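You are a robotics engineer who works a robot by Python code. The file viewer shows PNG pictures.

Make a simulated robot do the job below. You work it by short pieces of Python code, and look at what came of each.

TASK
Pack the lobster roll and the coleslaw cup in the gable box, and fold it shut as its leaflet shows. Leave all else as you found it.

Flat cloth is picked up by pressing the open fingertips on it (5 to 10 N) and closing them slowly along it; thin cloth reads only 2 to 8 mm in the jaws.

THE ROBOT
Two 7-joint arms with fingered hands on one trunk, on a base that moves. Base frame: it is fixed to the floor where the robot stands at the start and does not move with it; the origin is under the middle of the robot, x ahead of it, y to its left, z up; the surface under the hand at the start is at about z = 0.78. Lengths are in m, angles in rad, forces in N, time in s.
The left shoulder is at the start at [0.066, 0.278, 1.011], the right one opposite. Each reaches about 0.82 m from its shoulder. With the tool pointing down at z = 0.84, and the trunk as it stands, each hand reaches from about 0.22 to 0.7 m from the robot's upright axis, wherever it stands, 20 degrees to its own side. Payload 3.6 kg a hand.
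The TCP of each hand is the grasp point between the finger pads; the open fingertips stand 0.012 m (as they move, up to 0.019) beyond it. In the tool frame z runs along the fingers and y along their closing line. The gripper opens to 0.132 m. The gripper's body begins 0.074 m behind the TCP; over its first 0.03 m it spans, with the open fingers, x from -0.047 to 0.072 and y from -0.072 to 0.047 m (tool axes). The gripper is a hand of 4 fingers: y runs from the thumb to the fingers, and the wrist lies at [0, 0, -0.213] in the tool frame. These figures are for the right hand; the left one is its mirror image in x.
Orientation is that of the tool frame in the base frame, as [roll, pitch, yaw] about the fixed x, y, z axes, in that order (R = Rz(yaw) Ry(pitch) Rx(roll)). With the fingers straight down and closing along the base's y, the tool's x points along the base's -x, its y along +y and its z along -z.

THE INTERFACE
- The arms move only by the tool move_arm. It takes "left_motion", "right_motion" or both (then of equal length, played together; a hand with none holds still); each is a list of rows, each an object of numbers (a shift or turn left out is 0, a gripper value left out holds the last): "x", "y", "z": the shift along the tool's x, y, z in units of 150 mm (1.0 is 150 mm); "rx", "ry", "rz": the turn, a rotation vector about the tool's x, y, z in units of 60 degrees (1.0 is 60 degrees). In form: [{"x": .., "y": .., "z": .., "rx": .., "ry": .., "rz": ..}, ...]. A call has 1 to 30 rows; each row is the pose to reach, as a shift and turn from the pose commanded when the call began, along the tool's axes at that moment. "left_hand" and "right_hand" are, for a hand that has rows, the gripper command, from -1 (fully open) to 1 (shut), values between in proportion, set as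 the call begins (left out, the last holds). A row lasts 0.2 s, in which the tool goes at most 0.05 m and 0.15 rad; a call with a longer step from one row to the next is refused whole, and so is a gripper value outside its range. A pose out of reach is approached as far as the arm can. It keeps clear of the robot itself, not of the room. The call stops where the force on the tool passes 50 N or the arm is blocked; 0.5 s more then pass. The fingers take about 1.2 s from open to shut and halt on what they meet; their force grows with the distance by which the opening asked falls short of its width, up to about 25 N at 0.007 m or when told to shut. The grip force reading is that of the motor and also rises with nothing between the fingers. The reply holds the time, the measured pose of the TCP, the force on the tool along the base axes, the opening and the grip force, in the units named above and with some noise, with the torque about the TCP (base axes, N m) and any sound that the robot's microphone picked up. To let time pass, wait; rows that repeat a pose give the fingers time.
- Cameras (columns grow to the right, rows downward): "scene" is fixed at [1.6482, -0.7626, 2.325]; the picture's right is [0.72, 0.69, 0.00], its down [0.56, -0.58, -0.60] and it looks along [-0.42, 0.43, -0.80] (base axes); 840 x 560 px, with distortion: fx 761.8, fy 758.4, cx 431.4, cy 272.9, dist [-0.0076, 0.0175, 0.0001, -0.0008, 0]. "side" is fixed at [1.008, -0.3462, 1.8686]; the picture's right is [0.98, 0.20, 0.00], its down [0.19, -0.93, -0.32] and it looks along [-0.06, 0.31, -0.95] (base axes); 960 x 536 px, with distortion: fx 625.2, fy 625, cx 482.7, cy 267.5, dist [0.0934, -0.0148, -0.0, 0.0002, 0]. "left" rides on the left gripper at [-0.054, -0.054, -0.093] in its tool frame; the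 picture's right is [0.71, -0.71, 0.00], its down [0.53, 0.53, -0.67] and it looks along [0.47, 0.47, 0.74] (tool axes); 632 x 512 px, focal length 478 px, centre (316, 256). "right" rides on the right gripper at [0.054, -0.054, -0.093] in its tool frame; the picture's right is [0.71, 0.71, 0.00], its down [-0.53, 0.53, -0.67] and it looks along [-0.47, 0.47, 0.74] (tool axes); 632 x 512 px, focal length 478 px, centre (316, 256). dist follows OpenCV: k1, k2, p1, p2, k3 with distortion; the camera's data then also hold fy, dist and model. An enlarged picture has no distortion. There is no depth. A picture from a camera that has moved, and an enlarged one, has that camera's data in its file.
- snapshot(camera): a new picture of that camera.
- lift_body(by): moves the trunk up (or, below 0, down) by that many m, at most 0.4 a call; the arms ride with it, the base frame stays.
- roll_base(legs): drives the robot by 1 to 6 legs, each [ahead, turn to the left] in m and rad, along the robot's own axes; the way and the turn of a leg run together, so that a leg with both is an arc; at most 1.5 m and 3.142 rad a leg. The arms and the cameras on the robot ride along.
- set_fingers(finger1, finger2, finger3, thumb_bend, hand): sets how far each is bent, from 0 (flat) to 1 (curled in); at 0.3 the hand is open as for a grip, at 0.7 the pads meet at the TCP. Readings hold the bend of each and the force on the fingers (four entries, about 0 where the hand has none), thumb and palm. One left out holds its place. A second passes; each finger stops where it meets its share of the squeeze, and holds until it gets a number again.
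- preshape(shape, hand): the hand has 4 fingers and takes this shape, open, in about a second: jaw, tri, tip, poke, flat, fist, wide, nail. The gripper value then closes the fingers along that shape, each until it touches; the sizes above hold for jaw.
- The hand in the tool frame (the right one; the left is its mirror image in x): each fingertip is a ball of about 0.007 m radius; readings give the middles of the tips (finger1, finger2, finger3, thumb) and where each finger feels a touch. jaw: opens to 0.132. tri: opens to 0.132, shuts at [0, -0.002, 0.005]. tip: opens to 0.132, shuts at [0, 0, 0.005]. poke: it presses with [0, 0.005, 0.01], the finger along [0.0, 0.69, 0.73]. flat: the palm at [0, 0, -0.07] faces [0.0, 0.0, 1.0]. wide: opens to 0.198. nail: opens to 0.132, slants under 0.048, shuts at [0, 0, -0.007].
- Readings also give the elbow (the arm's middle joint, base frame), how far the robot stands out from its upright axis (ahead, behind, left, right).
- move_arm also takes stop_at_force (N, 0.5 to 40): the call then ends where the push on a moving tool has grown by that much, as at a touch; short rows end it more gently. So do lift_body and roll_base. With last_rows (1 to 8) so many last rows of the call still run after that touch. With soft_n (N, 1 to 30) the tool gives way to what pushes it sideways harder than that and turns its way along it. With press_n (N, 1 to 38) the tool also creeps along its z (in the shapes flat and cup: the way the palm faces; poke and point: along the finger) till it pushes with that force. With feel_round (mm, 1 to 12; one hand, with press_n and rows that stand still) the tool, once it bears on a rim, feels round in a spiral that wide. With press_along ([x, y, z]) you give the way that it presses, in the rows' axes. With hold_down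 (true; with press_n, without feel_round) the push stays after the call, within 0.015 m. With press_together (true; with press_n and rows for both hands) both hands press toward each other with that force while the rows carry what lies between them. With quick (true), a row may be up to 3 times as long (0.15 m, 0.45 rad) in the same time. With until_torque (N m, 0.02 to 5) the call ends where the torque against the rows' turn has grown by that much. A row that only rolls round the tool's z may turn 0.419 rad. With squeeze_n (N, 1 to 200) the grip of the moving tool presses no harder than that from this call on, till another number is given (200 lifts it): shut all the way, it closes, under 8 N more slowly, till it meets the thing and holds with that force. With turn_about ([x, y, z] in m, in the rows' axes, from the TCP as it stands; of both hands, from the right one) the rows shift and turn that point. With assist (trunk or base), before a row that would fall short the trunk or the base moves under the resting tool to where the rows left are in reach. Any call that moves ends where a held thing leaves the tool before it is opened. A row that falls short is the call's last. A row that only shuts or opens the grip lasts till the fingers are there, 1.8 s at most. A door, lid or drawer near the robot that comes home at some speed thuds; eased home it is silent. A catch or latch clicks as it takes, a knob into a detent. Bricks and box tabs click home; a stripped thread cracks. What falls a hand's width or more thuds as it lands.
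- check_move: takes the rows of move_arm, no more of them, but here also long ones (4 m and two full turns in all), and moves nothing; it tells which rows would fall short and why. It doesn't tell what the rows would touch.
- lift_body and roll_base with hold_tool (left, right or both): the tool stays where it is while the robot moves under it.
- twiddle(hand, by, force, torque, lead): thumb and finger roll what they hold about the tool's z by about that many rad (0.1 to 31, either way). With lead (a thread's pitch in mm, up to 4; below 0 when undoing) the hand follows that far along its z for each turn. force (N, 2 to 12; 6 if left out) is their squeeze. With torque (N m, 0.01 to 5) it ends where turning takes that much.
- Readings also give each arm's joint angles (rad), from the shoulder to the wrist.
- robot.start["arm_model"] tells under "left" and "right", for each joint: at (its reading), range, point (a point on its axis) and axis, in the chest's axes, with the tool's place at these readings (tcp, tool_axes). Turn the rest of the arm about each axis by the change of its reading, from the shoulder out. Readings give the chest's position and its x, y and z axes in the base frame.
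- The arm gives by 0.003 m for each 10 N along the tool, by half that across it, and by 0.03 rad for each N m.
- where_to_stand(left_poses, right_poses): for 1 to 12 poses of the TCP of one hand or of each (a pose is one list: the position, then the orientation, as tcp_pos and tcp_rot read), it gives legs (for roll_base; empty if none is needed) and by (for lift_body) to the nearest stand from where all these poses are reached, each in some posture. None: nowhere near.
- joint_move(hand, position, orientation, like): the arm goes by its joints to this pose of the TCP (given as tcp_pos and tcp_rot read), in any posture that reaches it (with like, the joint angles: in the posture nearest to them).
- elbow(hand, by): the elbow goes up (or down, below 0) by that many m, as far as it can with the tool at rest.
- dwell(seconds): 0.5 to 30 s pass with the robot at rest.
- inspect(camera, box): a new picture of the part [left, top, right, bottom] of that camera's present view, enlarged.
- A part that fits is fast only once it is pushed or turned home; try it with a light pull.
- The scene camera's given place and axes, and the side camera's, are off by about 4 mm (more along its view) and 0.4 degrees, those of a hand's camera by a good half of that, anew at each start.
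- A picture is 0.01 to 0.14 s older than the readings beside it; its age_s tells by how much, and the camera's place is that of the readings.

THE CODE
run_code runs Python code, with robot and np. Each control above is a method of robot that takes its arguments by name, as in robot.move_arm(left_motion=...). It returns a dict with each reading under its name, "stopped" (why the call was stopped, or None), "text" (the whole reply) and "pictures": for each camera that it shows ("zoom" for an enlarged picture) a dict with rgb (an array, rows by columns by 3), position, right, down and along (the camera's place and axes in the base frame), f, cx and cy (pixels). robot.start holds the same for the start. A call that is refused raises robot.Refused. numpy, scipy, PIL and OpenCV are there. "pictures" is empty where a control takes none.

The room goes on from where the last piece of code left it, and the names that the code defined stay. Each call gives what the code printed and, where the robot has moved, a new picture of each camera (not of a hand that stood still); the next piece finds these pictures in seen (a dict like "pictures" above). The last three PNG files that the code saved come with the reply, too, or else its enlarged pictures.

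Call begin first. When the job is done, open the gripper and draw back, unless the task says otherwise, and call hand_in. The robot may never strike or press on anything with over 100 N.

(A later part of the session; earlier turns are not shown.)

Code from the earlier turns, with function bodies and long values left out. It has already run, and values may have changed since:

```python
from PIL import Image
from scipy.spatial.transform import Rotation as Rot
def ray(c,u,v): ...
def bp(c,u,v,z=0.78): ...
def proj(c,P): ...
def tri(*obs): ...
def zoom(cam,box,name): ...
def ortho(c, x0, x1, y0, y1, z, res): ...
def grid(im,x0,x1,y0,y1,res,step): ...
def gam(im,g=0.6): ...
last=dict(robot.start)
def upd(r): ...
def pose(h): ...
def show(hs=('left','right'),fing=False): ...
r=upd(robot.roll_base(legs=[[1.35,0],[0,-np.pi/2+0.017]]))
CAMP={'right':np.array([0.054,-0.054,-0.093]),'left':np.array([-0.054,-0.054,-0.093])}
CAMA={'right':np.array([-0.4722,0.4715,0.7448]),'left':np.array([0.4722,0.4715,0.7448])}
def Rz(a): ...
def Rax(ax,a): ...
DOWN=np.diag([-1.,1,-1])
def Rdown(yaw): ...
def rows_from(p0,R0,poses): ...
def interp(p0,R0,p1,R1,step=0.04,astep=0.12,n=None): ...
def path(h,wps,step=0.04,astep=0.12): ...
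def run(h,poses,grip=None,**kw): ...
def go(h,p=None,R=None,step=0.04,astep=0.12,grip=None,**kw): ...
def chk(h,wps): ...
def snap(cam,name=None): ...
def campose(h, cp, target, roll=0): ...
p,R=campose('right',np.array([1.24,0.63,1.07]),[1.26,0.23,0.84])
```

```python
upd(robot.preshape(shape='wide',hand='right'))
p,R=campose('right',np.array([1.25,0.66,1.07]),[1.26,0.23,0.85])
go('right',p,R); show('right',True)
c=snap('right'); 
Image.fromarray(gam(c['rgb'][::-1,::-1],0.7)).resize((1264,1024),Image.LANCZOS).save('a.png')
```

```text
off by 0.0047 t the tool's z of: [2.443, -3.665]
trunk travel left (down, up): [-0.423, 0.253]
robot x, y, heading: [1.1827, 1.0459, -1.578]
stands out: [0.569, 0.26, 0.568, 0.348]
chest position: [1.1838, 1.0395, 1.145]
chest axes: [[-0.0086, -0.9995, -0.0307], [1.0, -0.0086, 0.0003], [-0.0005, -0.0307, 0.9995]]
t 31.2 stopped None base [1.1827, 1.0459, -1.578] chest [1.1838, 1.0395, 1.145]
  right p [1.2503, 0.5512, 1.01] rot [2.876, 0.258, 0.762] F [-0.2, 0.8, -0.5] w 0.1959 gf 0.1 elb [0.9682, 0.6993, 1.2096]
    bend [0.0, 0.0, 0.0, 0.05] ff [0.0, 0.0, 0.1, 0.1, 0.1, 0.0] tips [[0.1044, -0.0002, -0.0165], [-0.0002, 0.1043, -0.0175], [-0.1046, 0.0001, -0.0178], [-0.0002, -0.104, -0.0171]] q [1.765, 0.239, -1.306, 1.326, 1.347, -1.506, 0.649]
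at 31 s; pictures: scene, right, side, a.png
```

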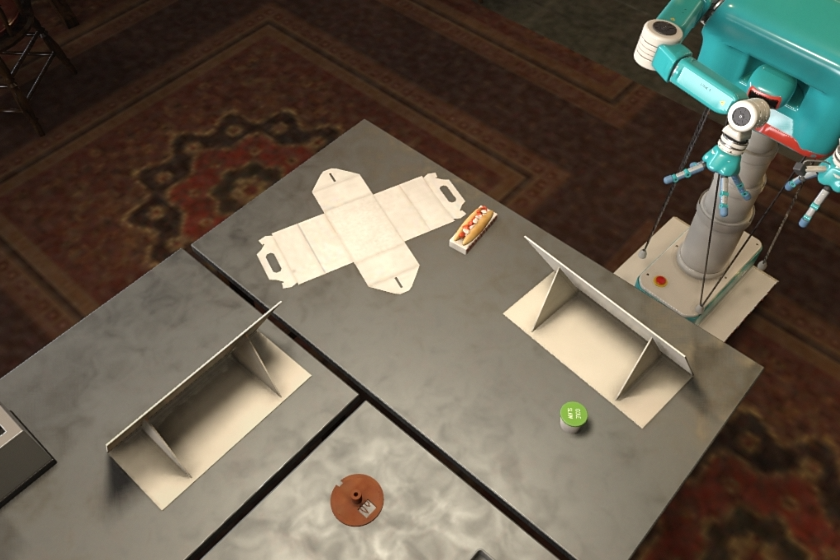

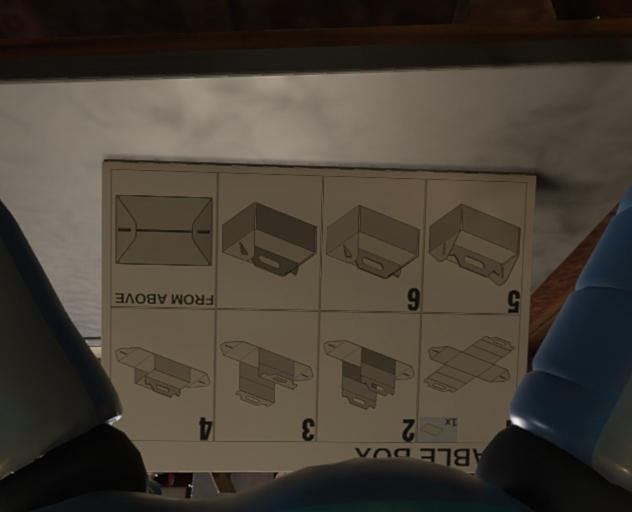

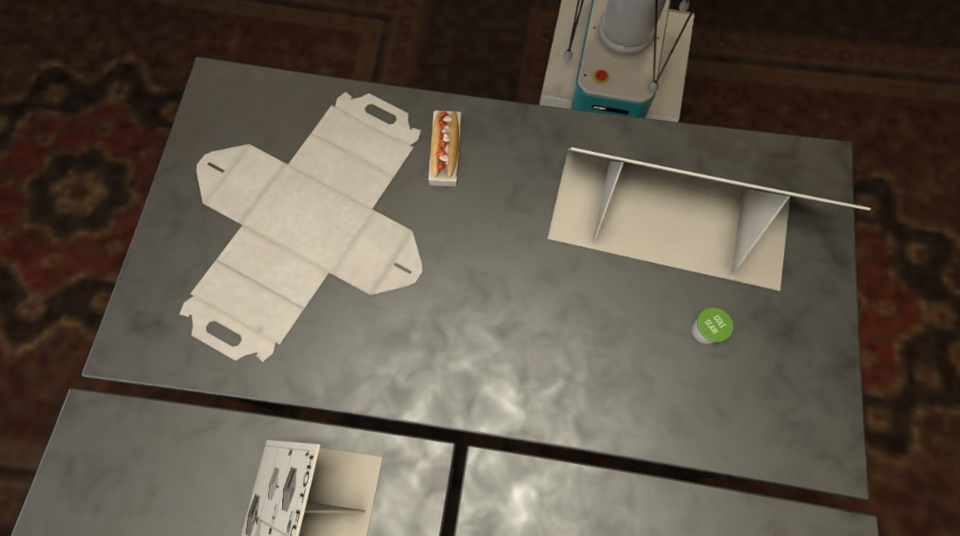

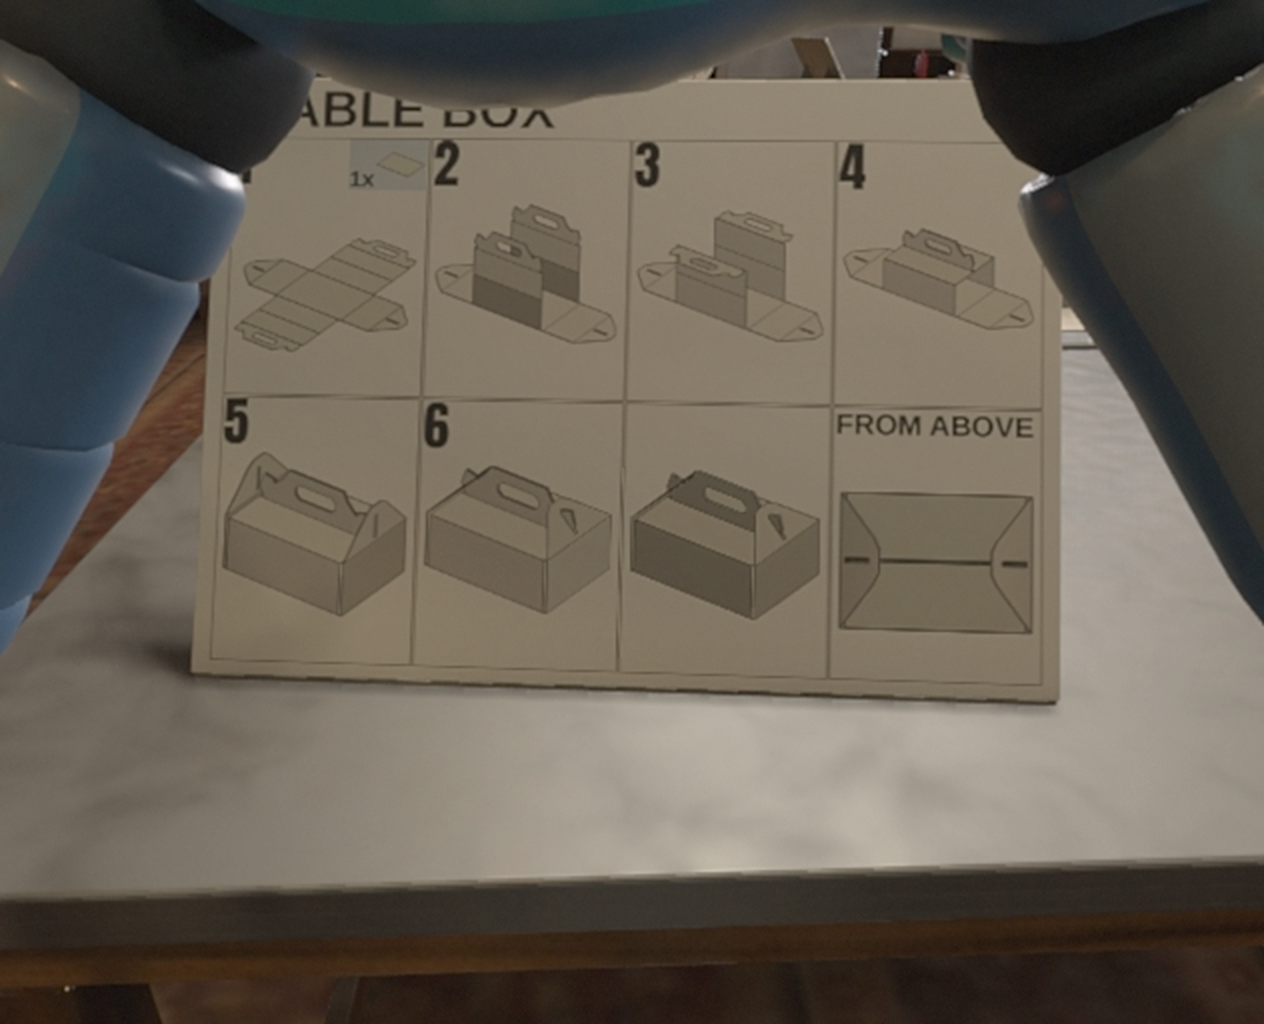

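```python
def zl_(box):
    z=robot.inspect(camera='right',box=box)['pictures']['zoom']['rgb'][::-1,::-1]
    a=z.astype(float); lo,hi=np.percentile(a,0.5),np.percentile(a,99.8)
    return np.clip((a-lo)/(hi-lo)*255,0,255).astype(np.uint8)
P=[zl_(b) for b in [[415,320,525,430],[315,320,425,430],[212,320,322,430],[108,320,218,430],[422,185,532,295],[320,185,430,295],[215,185,325,295],[108,180,218,290]]]
print(P[0].shape)
Image.fromarray(np.vstack([np.hstack(P[0:2]),np.hstack(P[2:4])])).save('a.png')
Image.fromarray(np.vstack([np.hstack(P[4:6]),np.hstack(P[6:8])])).save('b.png')
```

```text
(512, 632, 3)
at 31 s; pictures: a.png, b.png
```

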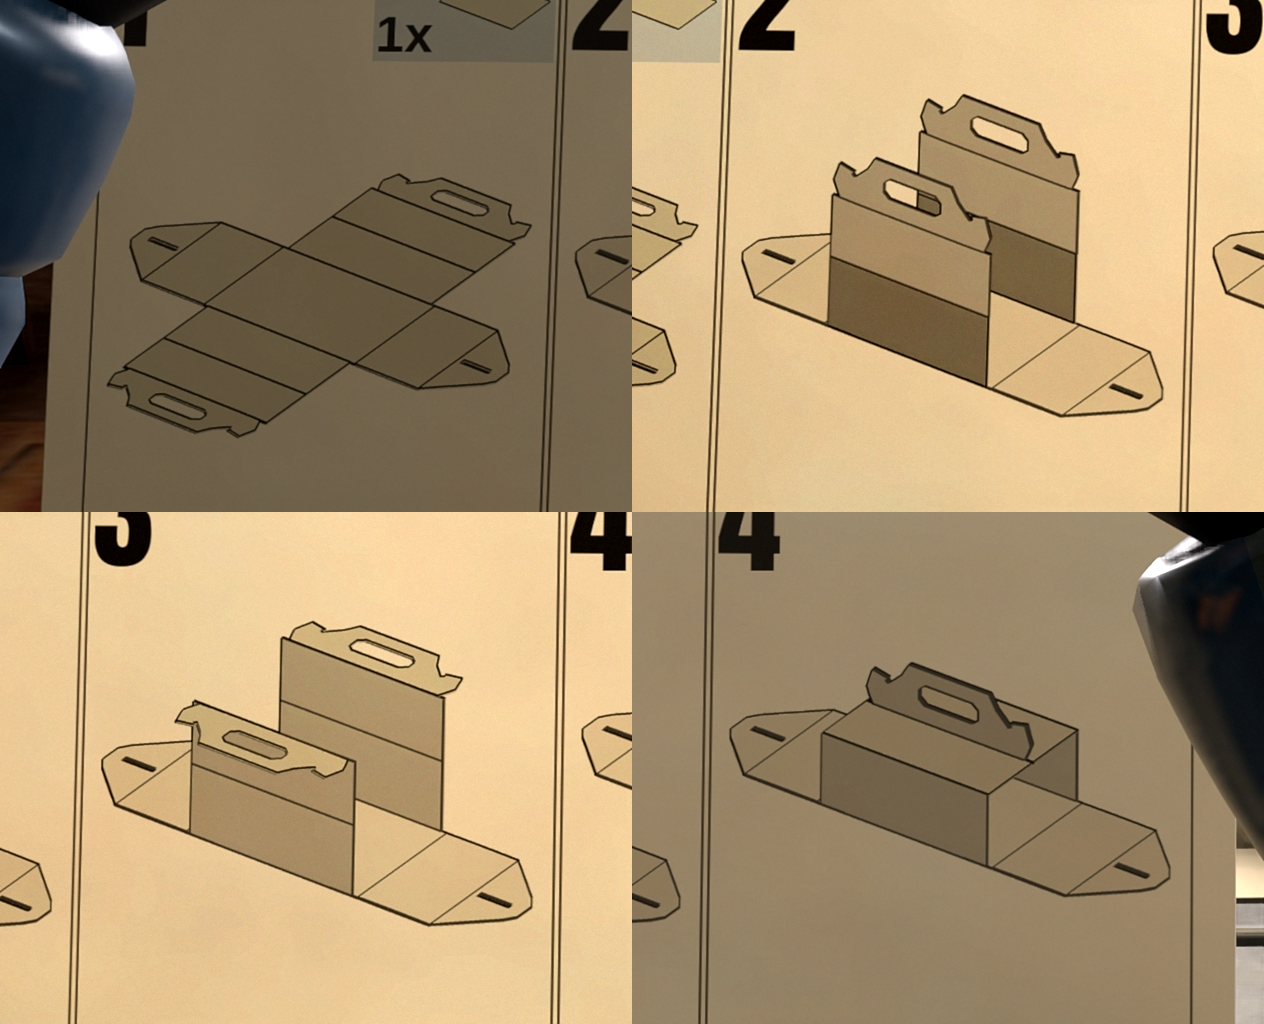

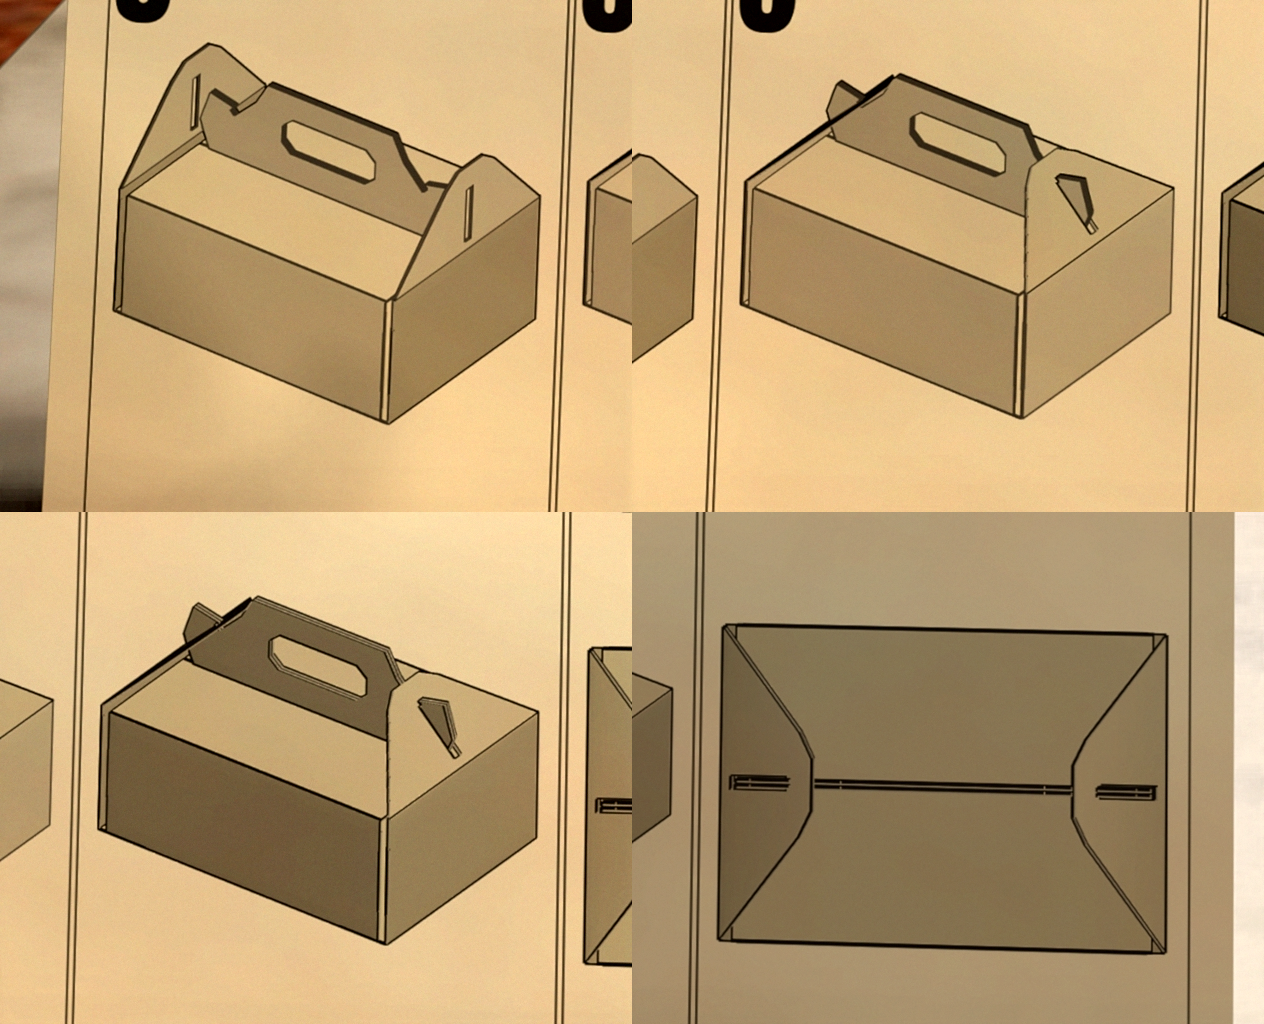

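```python
cl=snap('left')
im=grid(gam(ortho(cl,0,4,-1.5,2.5,0,0.005)),0,4,-1.5,2.5,0.005,0.5); Image.fromarray(im).save('a.png')
# right hand: back up and look past the far end
p,R=campose('right',np.array([1.15,0.62,1.30]),[2.0,-0.1,0.0])
print(p,Rot.from_matrix(R).as_euler('xyz'))
go('right',p,R)
cr=snap('right')
im=grid(gam(ortho(cr,0,4,-1.5,2.5,0,0.005)),0,4,-1.5,2.5,0.005,0.5); Image.fromarray(im).save('b.png')
show()
```

```text
[1.2067 0.572  1.2053] [-3.126  -0.0156  1.654 ]
t 33.9 stopped None base [1.1827, 1.0459, -1.578] chest [1.1841, 1.0396, 1.1455]
  left p [1.4741, 0.6058, 1.1109] rot [-3.137, -0.002, 1.564] F [0.7, -0.2, 0.1] w 0.1319 gf 0.0 elb [1.674, 0.7692, 1.1982]
  right p [1.2079, 0.5718, 1.2056] rot [-3.125, -0.014, 1.663] F [0.6, 0.0, 0.2] w 0.1958 gf 0.0 elb [1.0001, 0.7378, 1.3079]
at 34 s; pictures: scene, right, side, a.png, b.png
```

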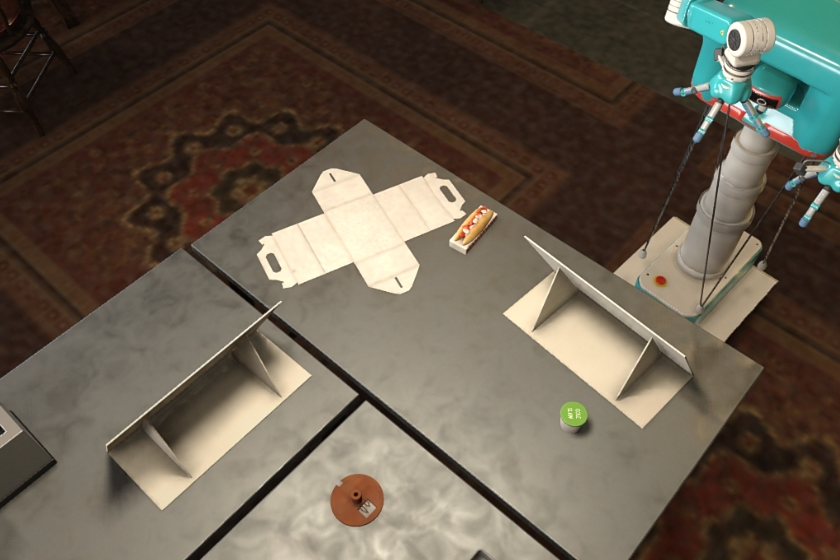

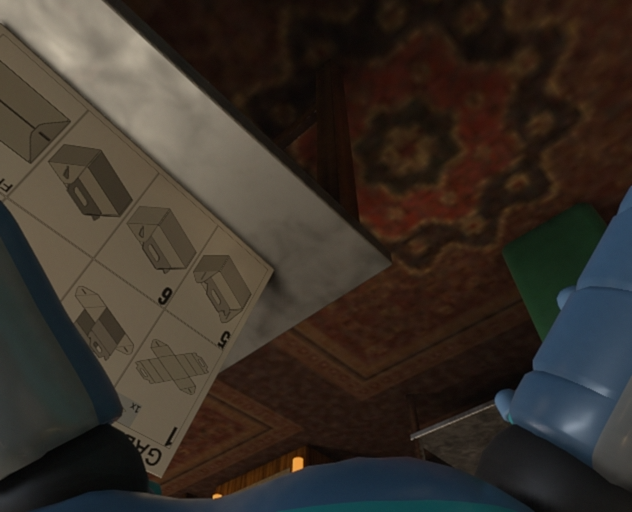

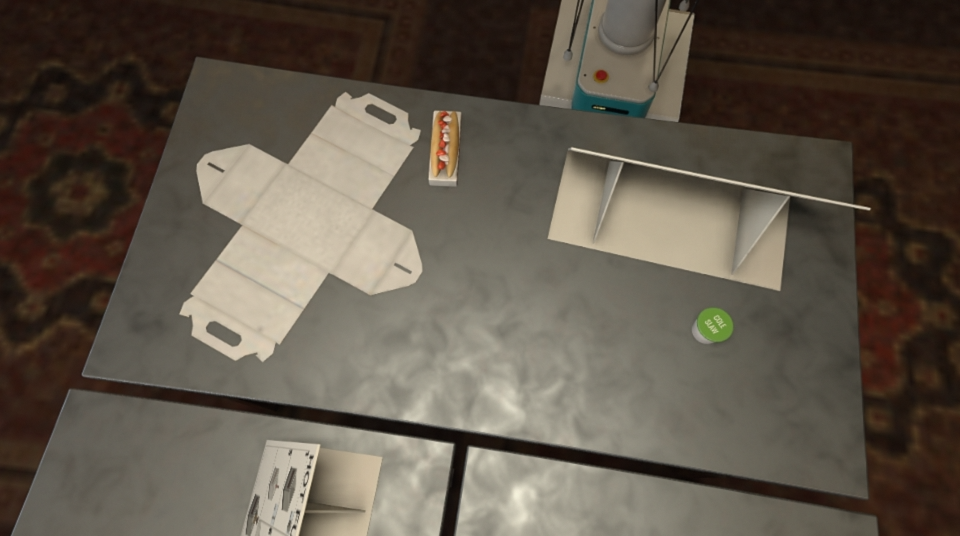

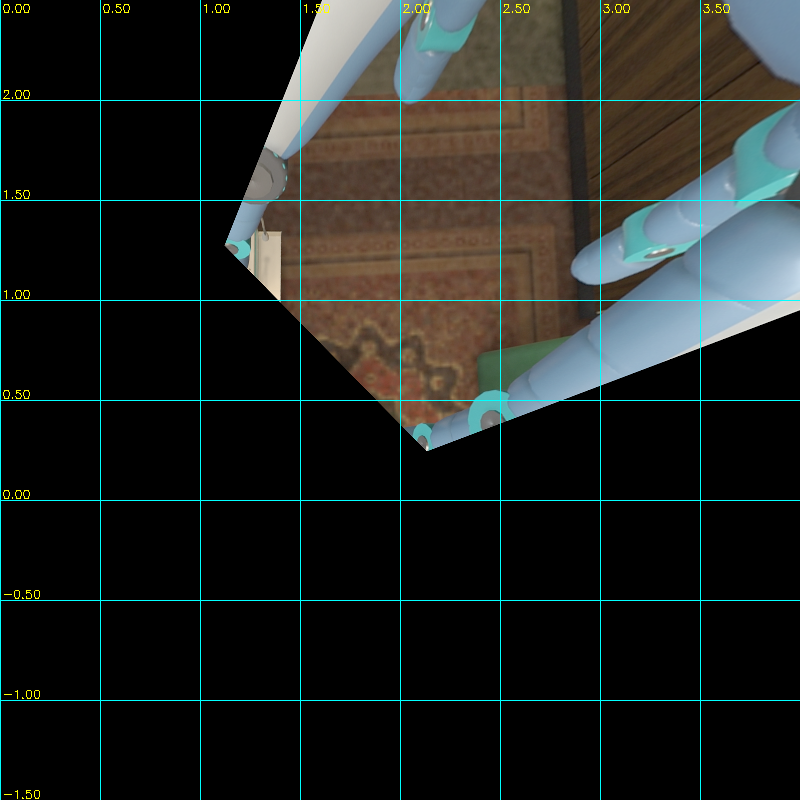

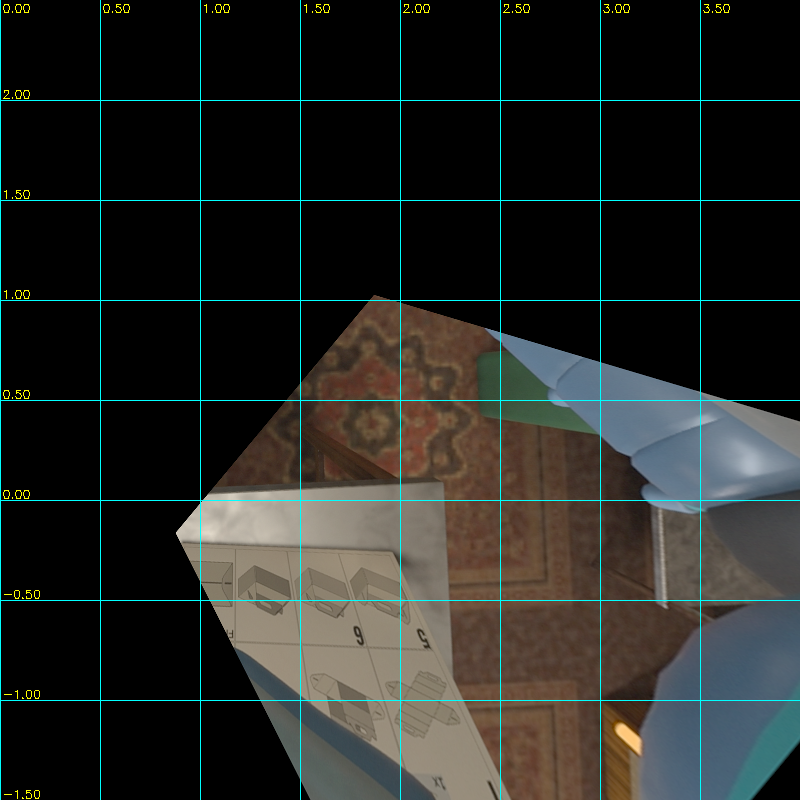

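```python
def base(): return np.array(last['robot x, y, heading'],float)
def rel(p):
    b=base(); return np.array([b[0],b[1],0])+Rz(b[2])@np.array(p,float)
def wrap(a): return (a+np.pi)%(2*np.pi)-np.pi
def turn_to(h,tol=0.015):
    for i in range(3):
        d=wrap(h-base()[2])
        if abs(d)<tol: break
        r=upd(robot.roll_base(legs=[[0,float(d)]]))
        if r['stopped']: print('STOP',r['stopped']); return False
    return True
def fwd(d):
    r=upd(robot.roll_base(legs=[[float(d),0]]))
    if r['stopped']: print('STOP',r['stopped']); return False
    return True
upd(robot.preshape(shape='jaw',hand='right'))
go('right',rel([0.46,-0.14,1.2]),Rdown(base()[2]))
go('left',rel([0.46,0.14,1.2]),Rdown(base()[2]))
print(last['stands out'])
turn_to(0); fwd(0.76); show()
```

```text
[0.541, 0.257, 0.433, 0.43]
t 48.4 stopped None base [1.9449, 0.9655, -0.011] chest [1.9533, 0.9678, 1.1462]
  left p [2.4048, 1.1048, 1.1992] rot [3.137, 0.001, 3.128] F [-0.1, -0.1, 0.6] w 0.1319 gf 0.1 elb [2.2512, 1.3342, 1.3231]
  right p [2.4042, 0.8266, 1.2014] rot [-3.141, -0.003, 3.127] F [0.0, -0.4, -1.1] w 0.1317 gf 0.1 elb [2.2499, 0.6018, 1.323]
at 48 s; pictures: scene, right, left, side
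```

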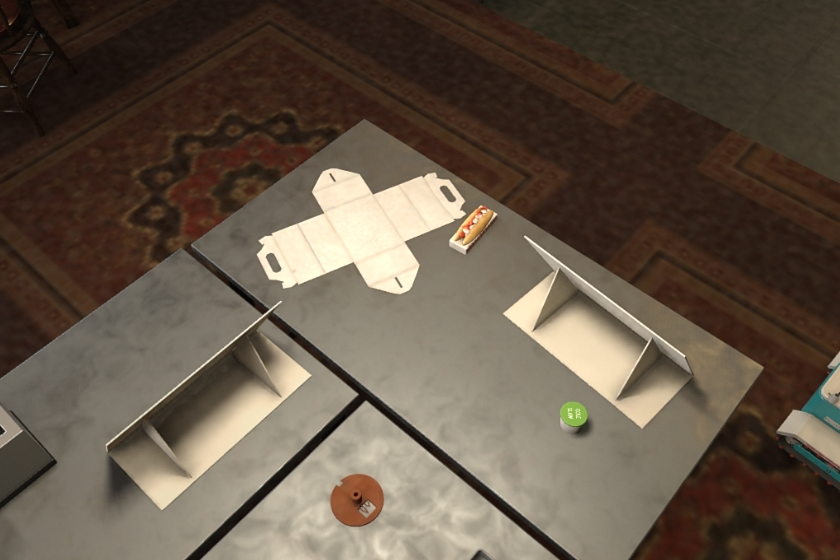

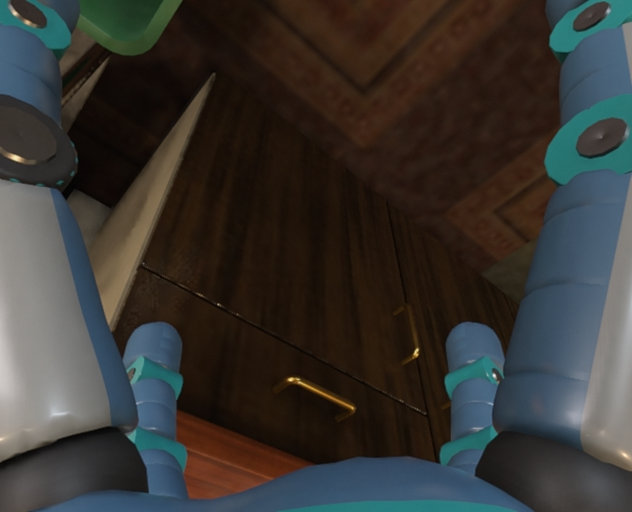

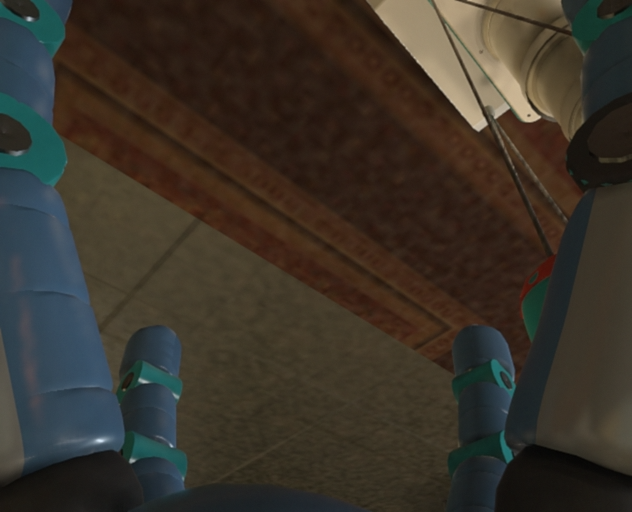

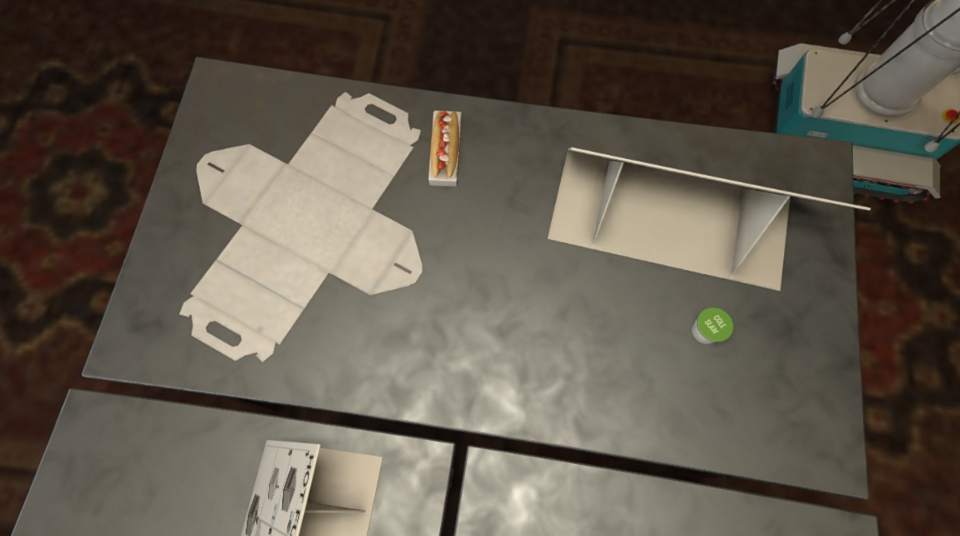

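```python
turn_to(-np.pi/2); show()
cr=snap('right')
im=grid(gam(ortho(cr,0,4,-1.5,2.5,0,0.005)),0,4,-1.5,2.5,0.005,0.5); Image.fromarray(im).save('b.png')
```

```text
t 54.7 stopped None base [2.0184, 0.968, -1.569] chest [2.0138, 0.9609, 1.1461]
  left p [2.1541, 0.5097, 1.1987] rot [3.136, 0.0, 1.571] F [1.7, -0.9, -0.3] w 0.1319 gf 0.0 elb [2.3829, 0.6648, 1.3248]
  right p [1.8748, 0.506, 1.2007] rot [3.141, -0.004, 1.568] F [0.4, 0.5, -0.3] w 0.1317 gf 0.0 elb [1.6494, 0.6642, 1.3214]
at 55 s; pictures: scene, right, left, side, b.png
```

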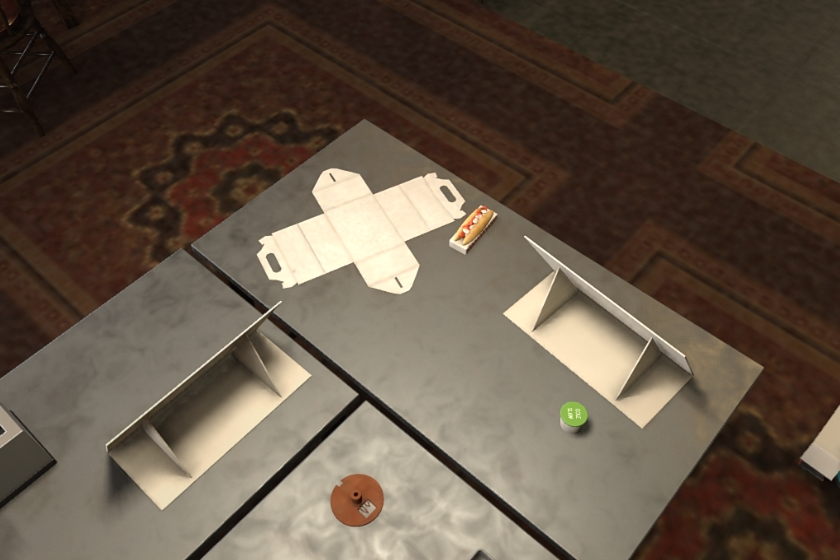

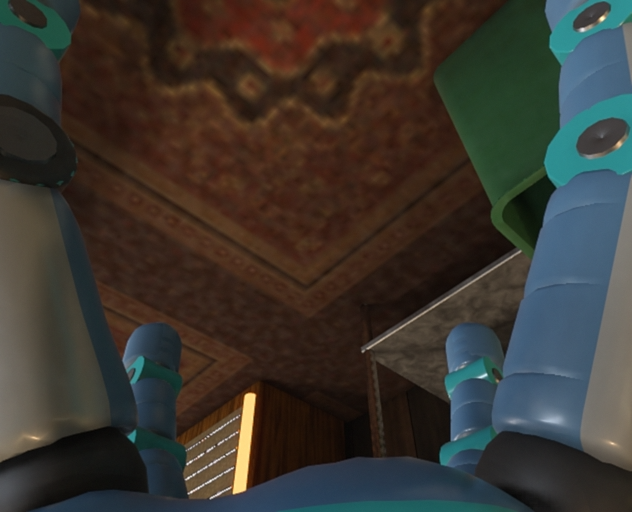

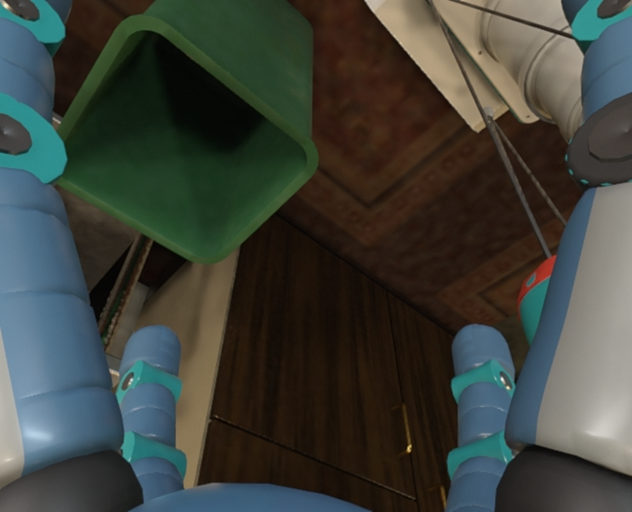

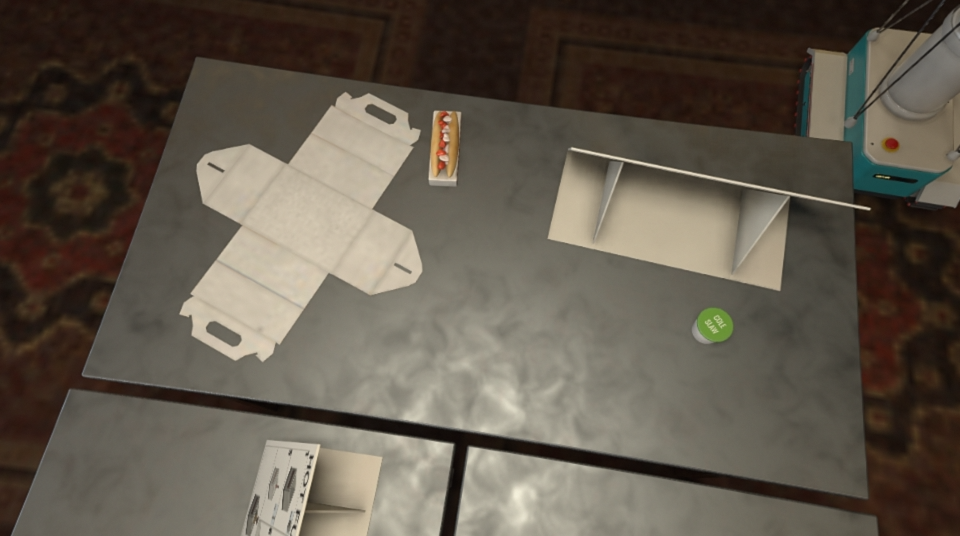

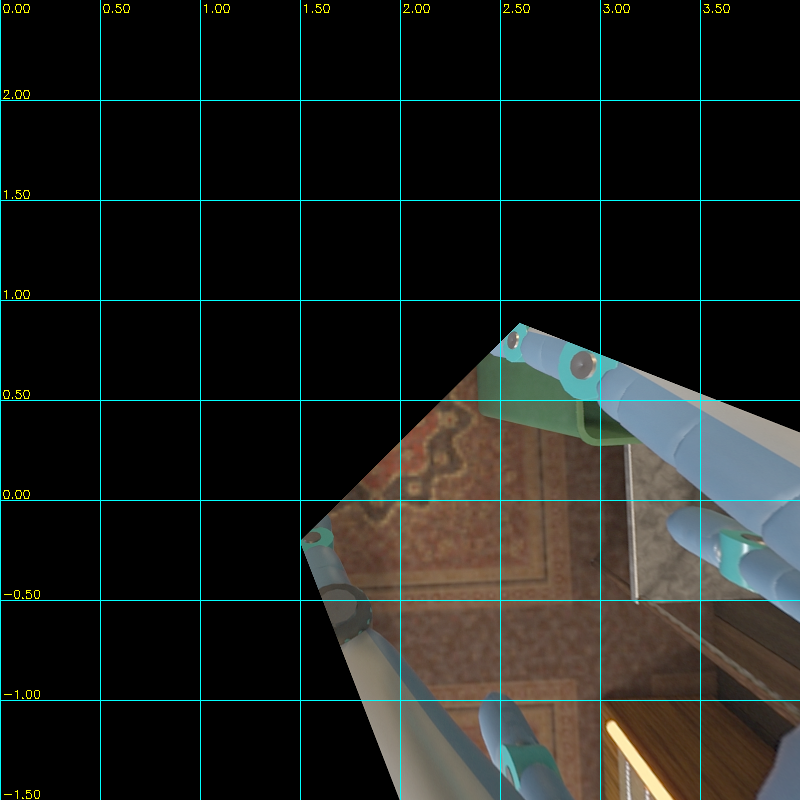

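```python
turn_to(-1.61); print(base()); fwd(0.45); print(base()); 
if 1.93<base()[0]<2.04:
    fwd(base()[1]-0.06); print(base())
show()
```

```text
[ 2.015   0.9689 -1.608 ]
[ 1.9951  0.5205 -1.621 ]
[ 1.981   0.0577 -1.619 ]
t 62.2 stopped None base [1.981, 0.0577, -1.619] chest [1.9746, 0.051, 1.1466]
  left p [2.0941, -0.4052, 1.1968] rot [3.136, 0.0, 1.526] F [0.0, -0.1, 0.0] w 0.1319 gf 0.0 elb [2.3292, -0.259, 1.3272]
  right p [1.8159, -0.3956, 1.2003] rot [-3.142, -0.004, 1.525] F [-0.4, -0.6, -0.2] w 0.1317 gf 0.0 elb [1.5964, -0.2315, 1.3246]
at 62 s; pictures: scene, right, left, side
```

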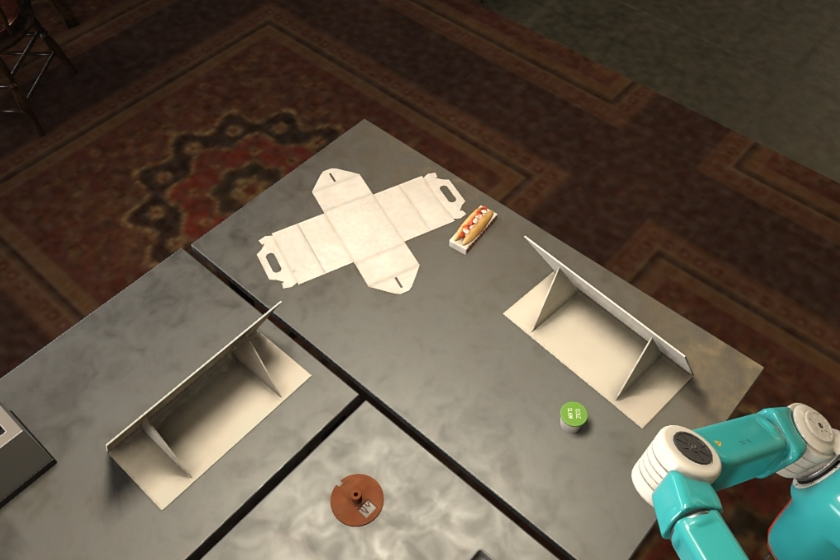

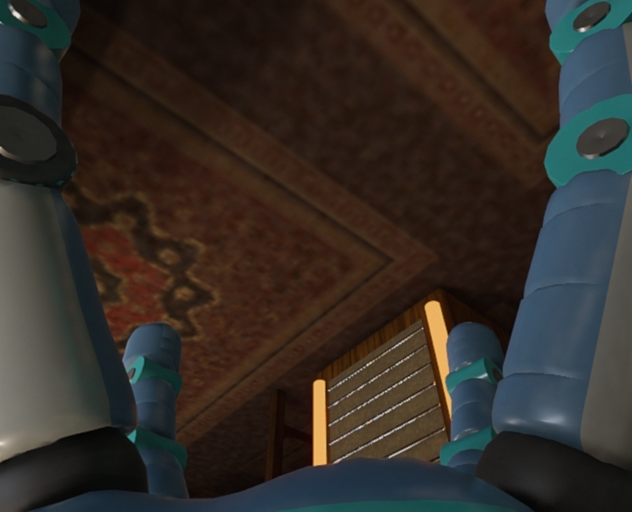

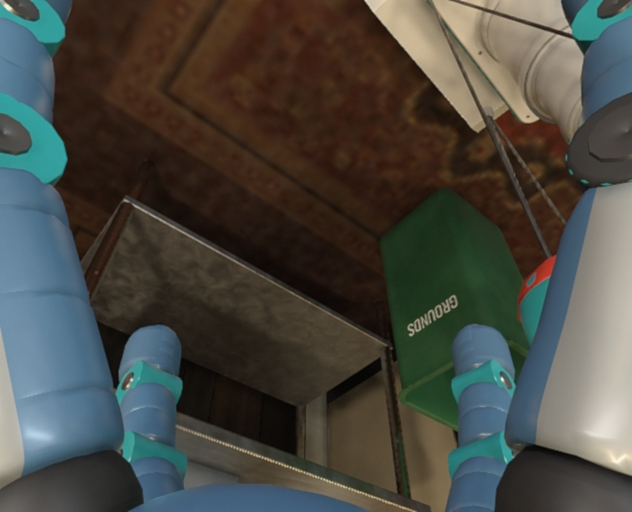

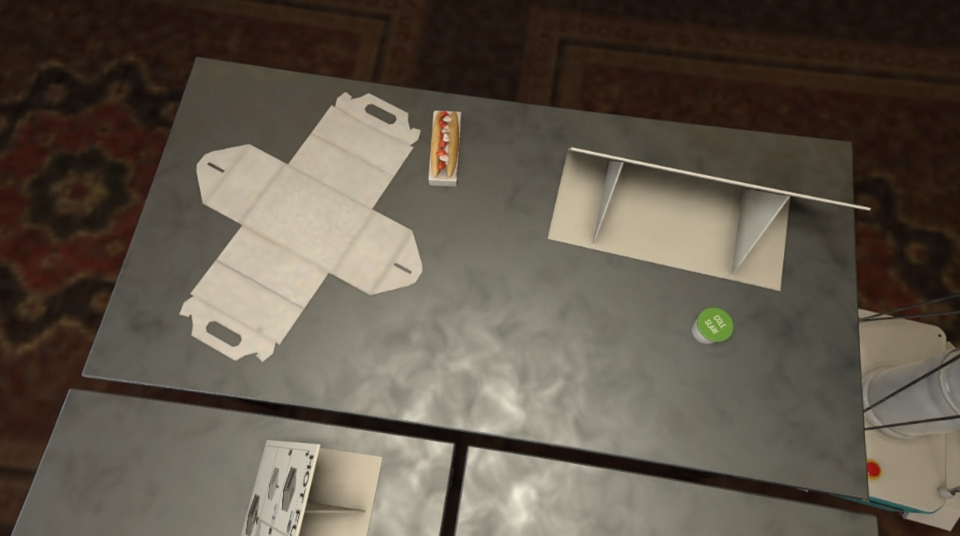

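```python
turn_to(-np.pi+0.0); show()
zc=zoom('side',[660,285,770,365],'a.png'); zc2=zoom('scene',[535,385,615,445],'b.png')
```

```text
t 67.0 stopped None base [1.9778, -0.0101, 3.136] chest [1.9718, -0.0123, 1.1465]
  left p [1.5187, -0.1426, 1.1973] rot [3.138, 0.002, -0.015] F [-0.6, 0.7, 0.5] w 0.1319 gf 0.0 elb [1.6673, -0.3761, 1.3234]
  right p [1.5203, 0.1361, 1.2009] rot [3.141, -0.002, -0.018] F [1.0, 0.8, 0.4] w 0.1317 gf 0.1 elb [1.6795, 0.3574, 1.322]
at 67 s; pictures: scene, right, left, side, a.png, b.png
```

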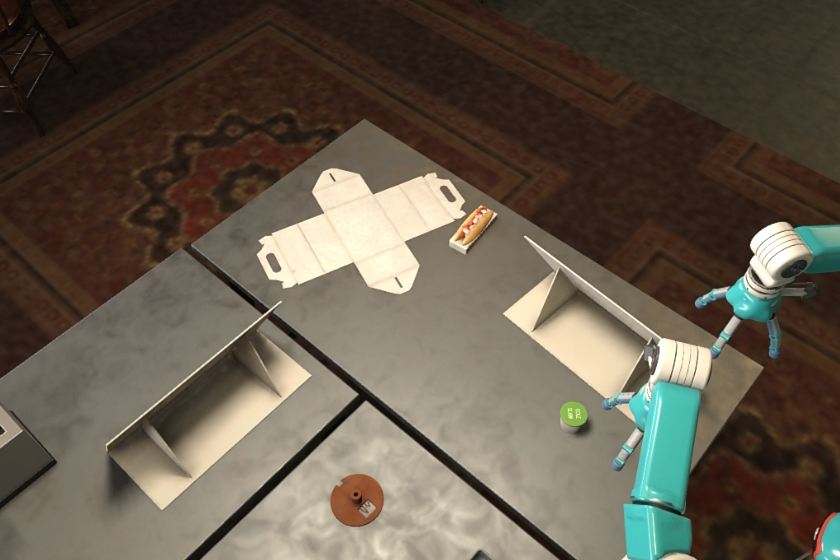

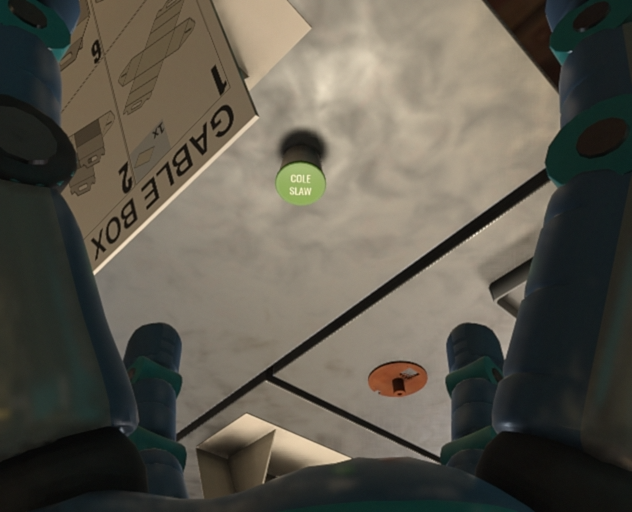

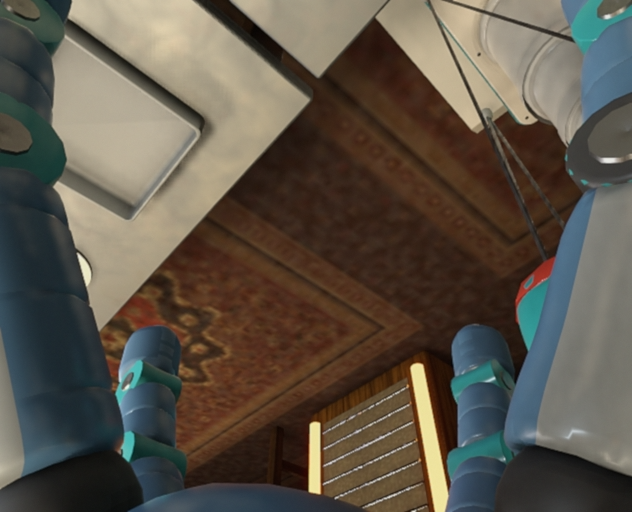

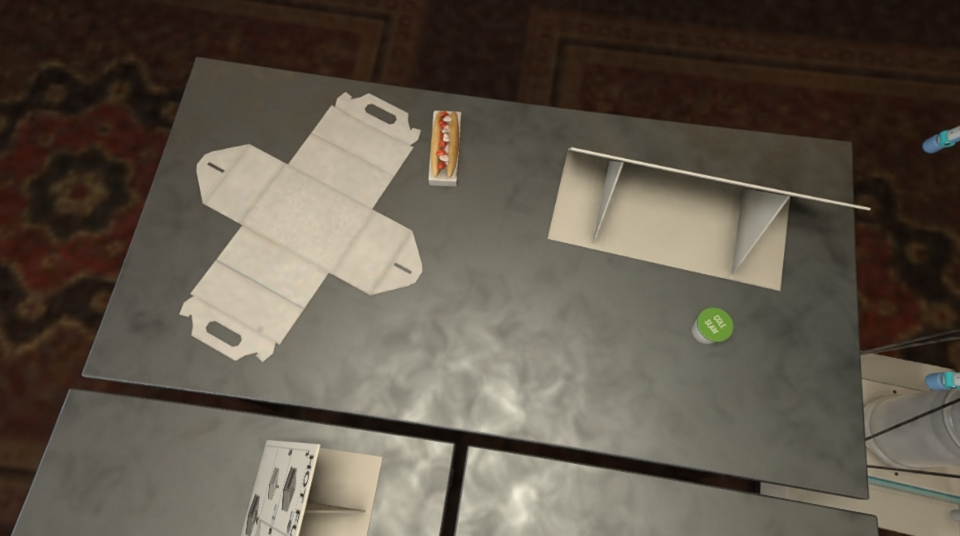

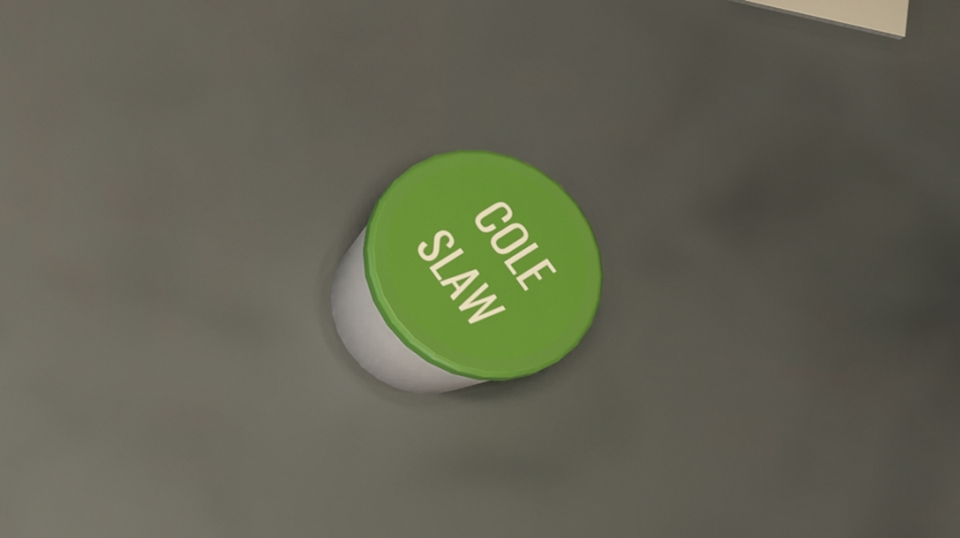

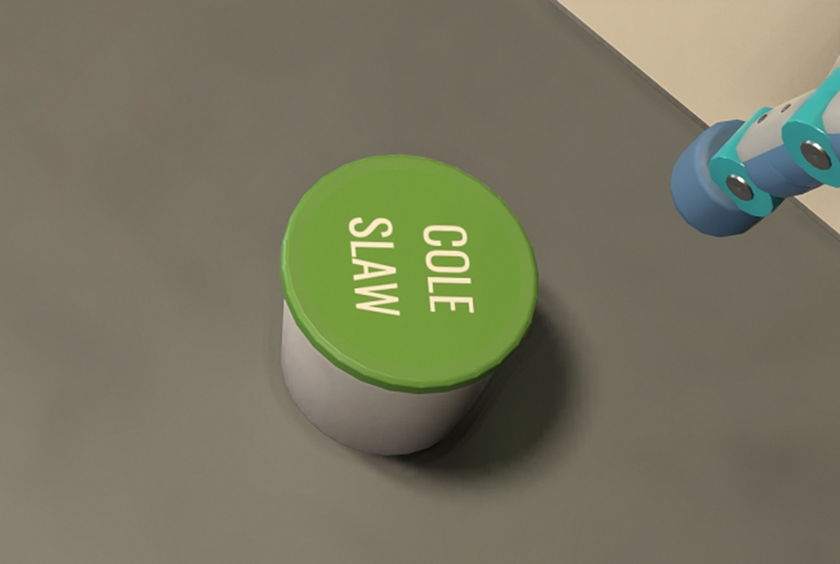

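```python
cr=seen['right']
print(tri((cr,300.5,184),(zc,485,262),(zc2,410,270)))
print(tri((cr,300.5,184),(zc,485,262)),tri((cr,300.5,184),(zc2,410,270)))
print('stand top corner',tri((cr,258,117),(seen['side'],870,209)))
print('stand base corner',bp(cr,311,28))
print(bp(zc,365,262,0.83),bp(zc,602,275,0.83))
fwd(0.08); show()
cup=np.array([1.34,-0.02,0.81])
for yaw in [np.pi,np.pi*0.75,np.pi*1.25]:
    chk('left',[(cup+[0,0,0.15],Rdown(yaw)),(cup,Rdown(yaw))])
```

```text
(array([ 1.3466, -0.0166,  0.8203]), [0.0079, 0.0038, 0.0098])
(array([ 1.341 , -0.0179,  0.8222]), [0.003, 0.003]) (array([ 1.3496, -0.0154,  0.826 ]), [0.0083, 0.0083])
stand top corner (array([1.4644, 0.124 , 1.0381]), [0.0021, 0.0021])
stand base corner [1.4629 0.0855 0.78  ]
[ 1.3109 -0.0286  0.83  ] [ 1.3695 -0.02    0.83  ]
t 68.7 stopped None base [1.8991, -0.0076, 3.127] chest [1.8914, -0.009, 1.1476]
  left p [1.4387, -0.1396, 1.1972] rot [3.138, 0.0, -0.014] F [0.5, 0.4, 0.5] w 0.1319 gf 0.0 elb [1.5919, -0.3719, 1.3232]
  right p [1.4408, 0.1385, 1.2009] rot [3.141, -0.004, -0.016] F [0.4, -0.5, 0.2] w 0.1317 gf 0.1 elb [1.5998, 0.3577, 1.3239]
every row is in reach
left fingertips at the last pose, as now bent (base frame): [[1.267, -0.021, 0.804], [1.34, -0.094, 0.804], [1.413, -0.021, 0.804], [1.34, 0.052, 0.804]]
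every row is in reach
left fingertips at the last pose, as now bent (base frame): [[1.288, 0.03, 0.804], [1.288, -0.073, 0.804], [1.391, -0.073, 0.804], [1.391, 0.031, 0.804]]
every row is in reach
left fingertips at the last pose, as now bent (base frame): [[1.288, -0.073, 0.804], [1.391, -0.073, 0.804], [1.391, 0.031, 0.804], [1.288, 0.03, 0.804]]
at 69 s; pictures: scene, right, left, side
```

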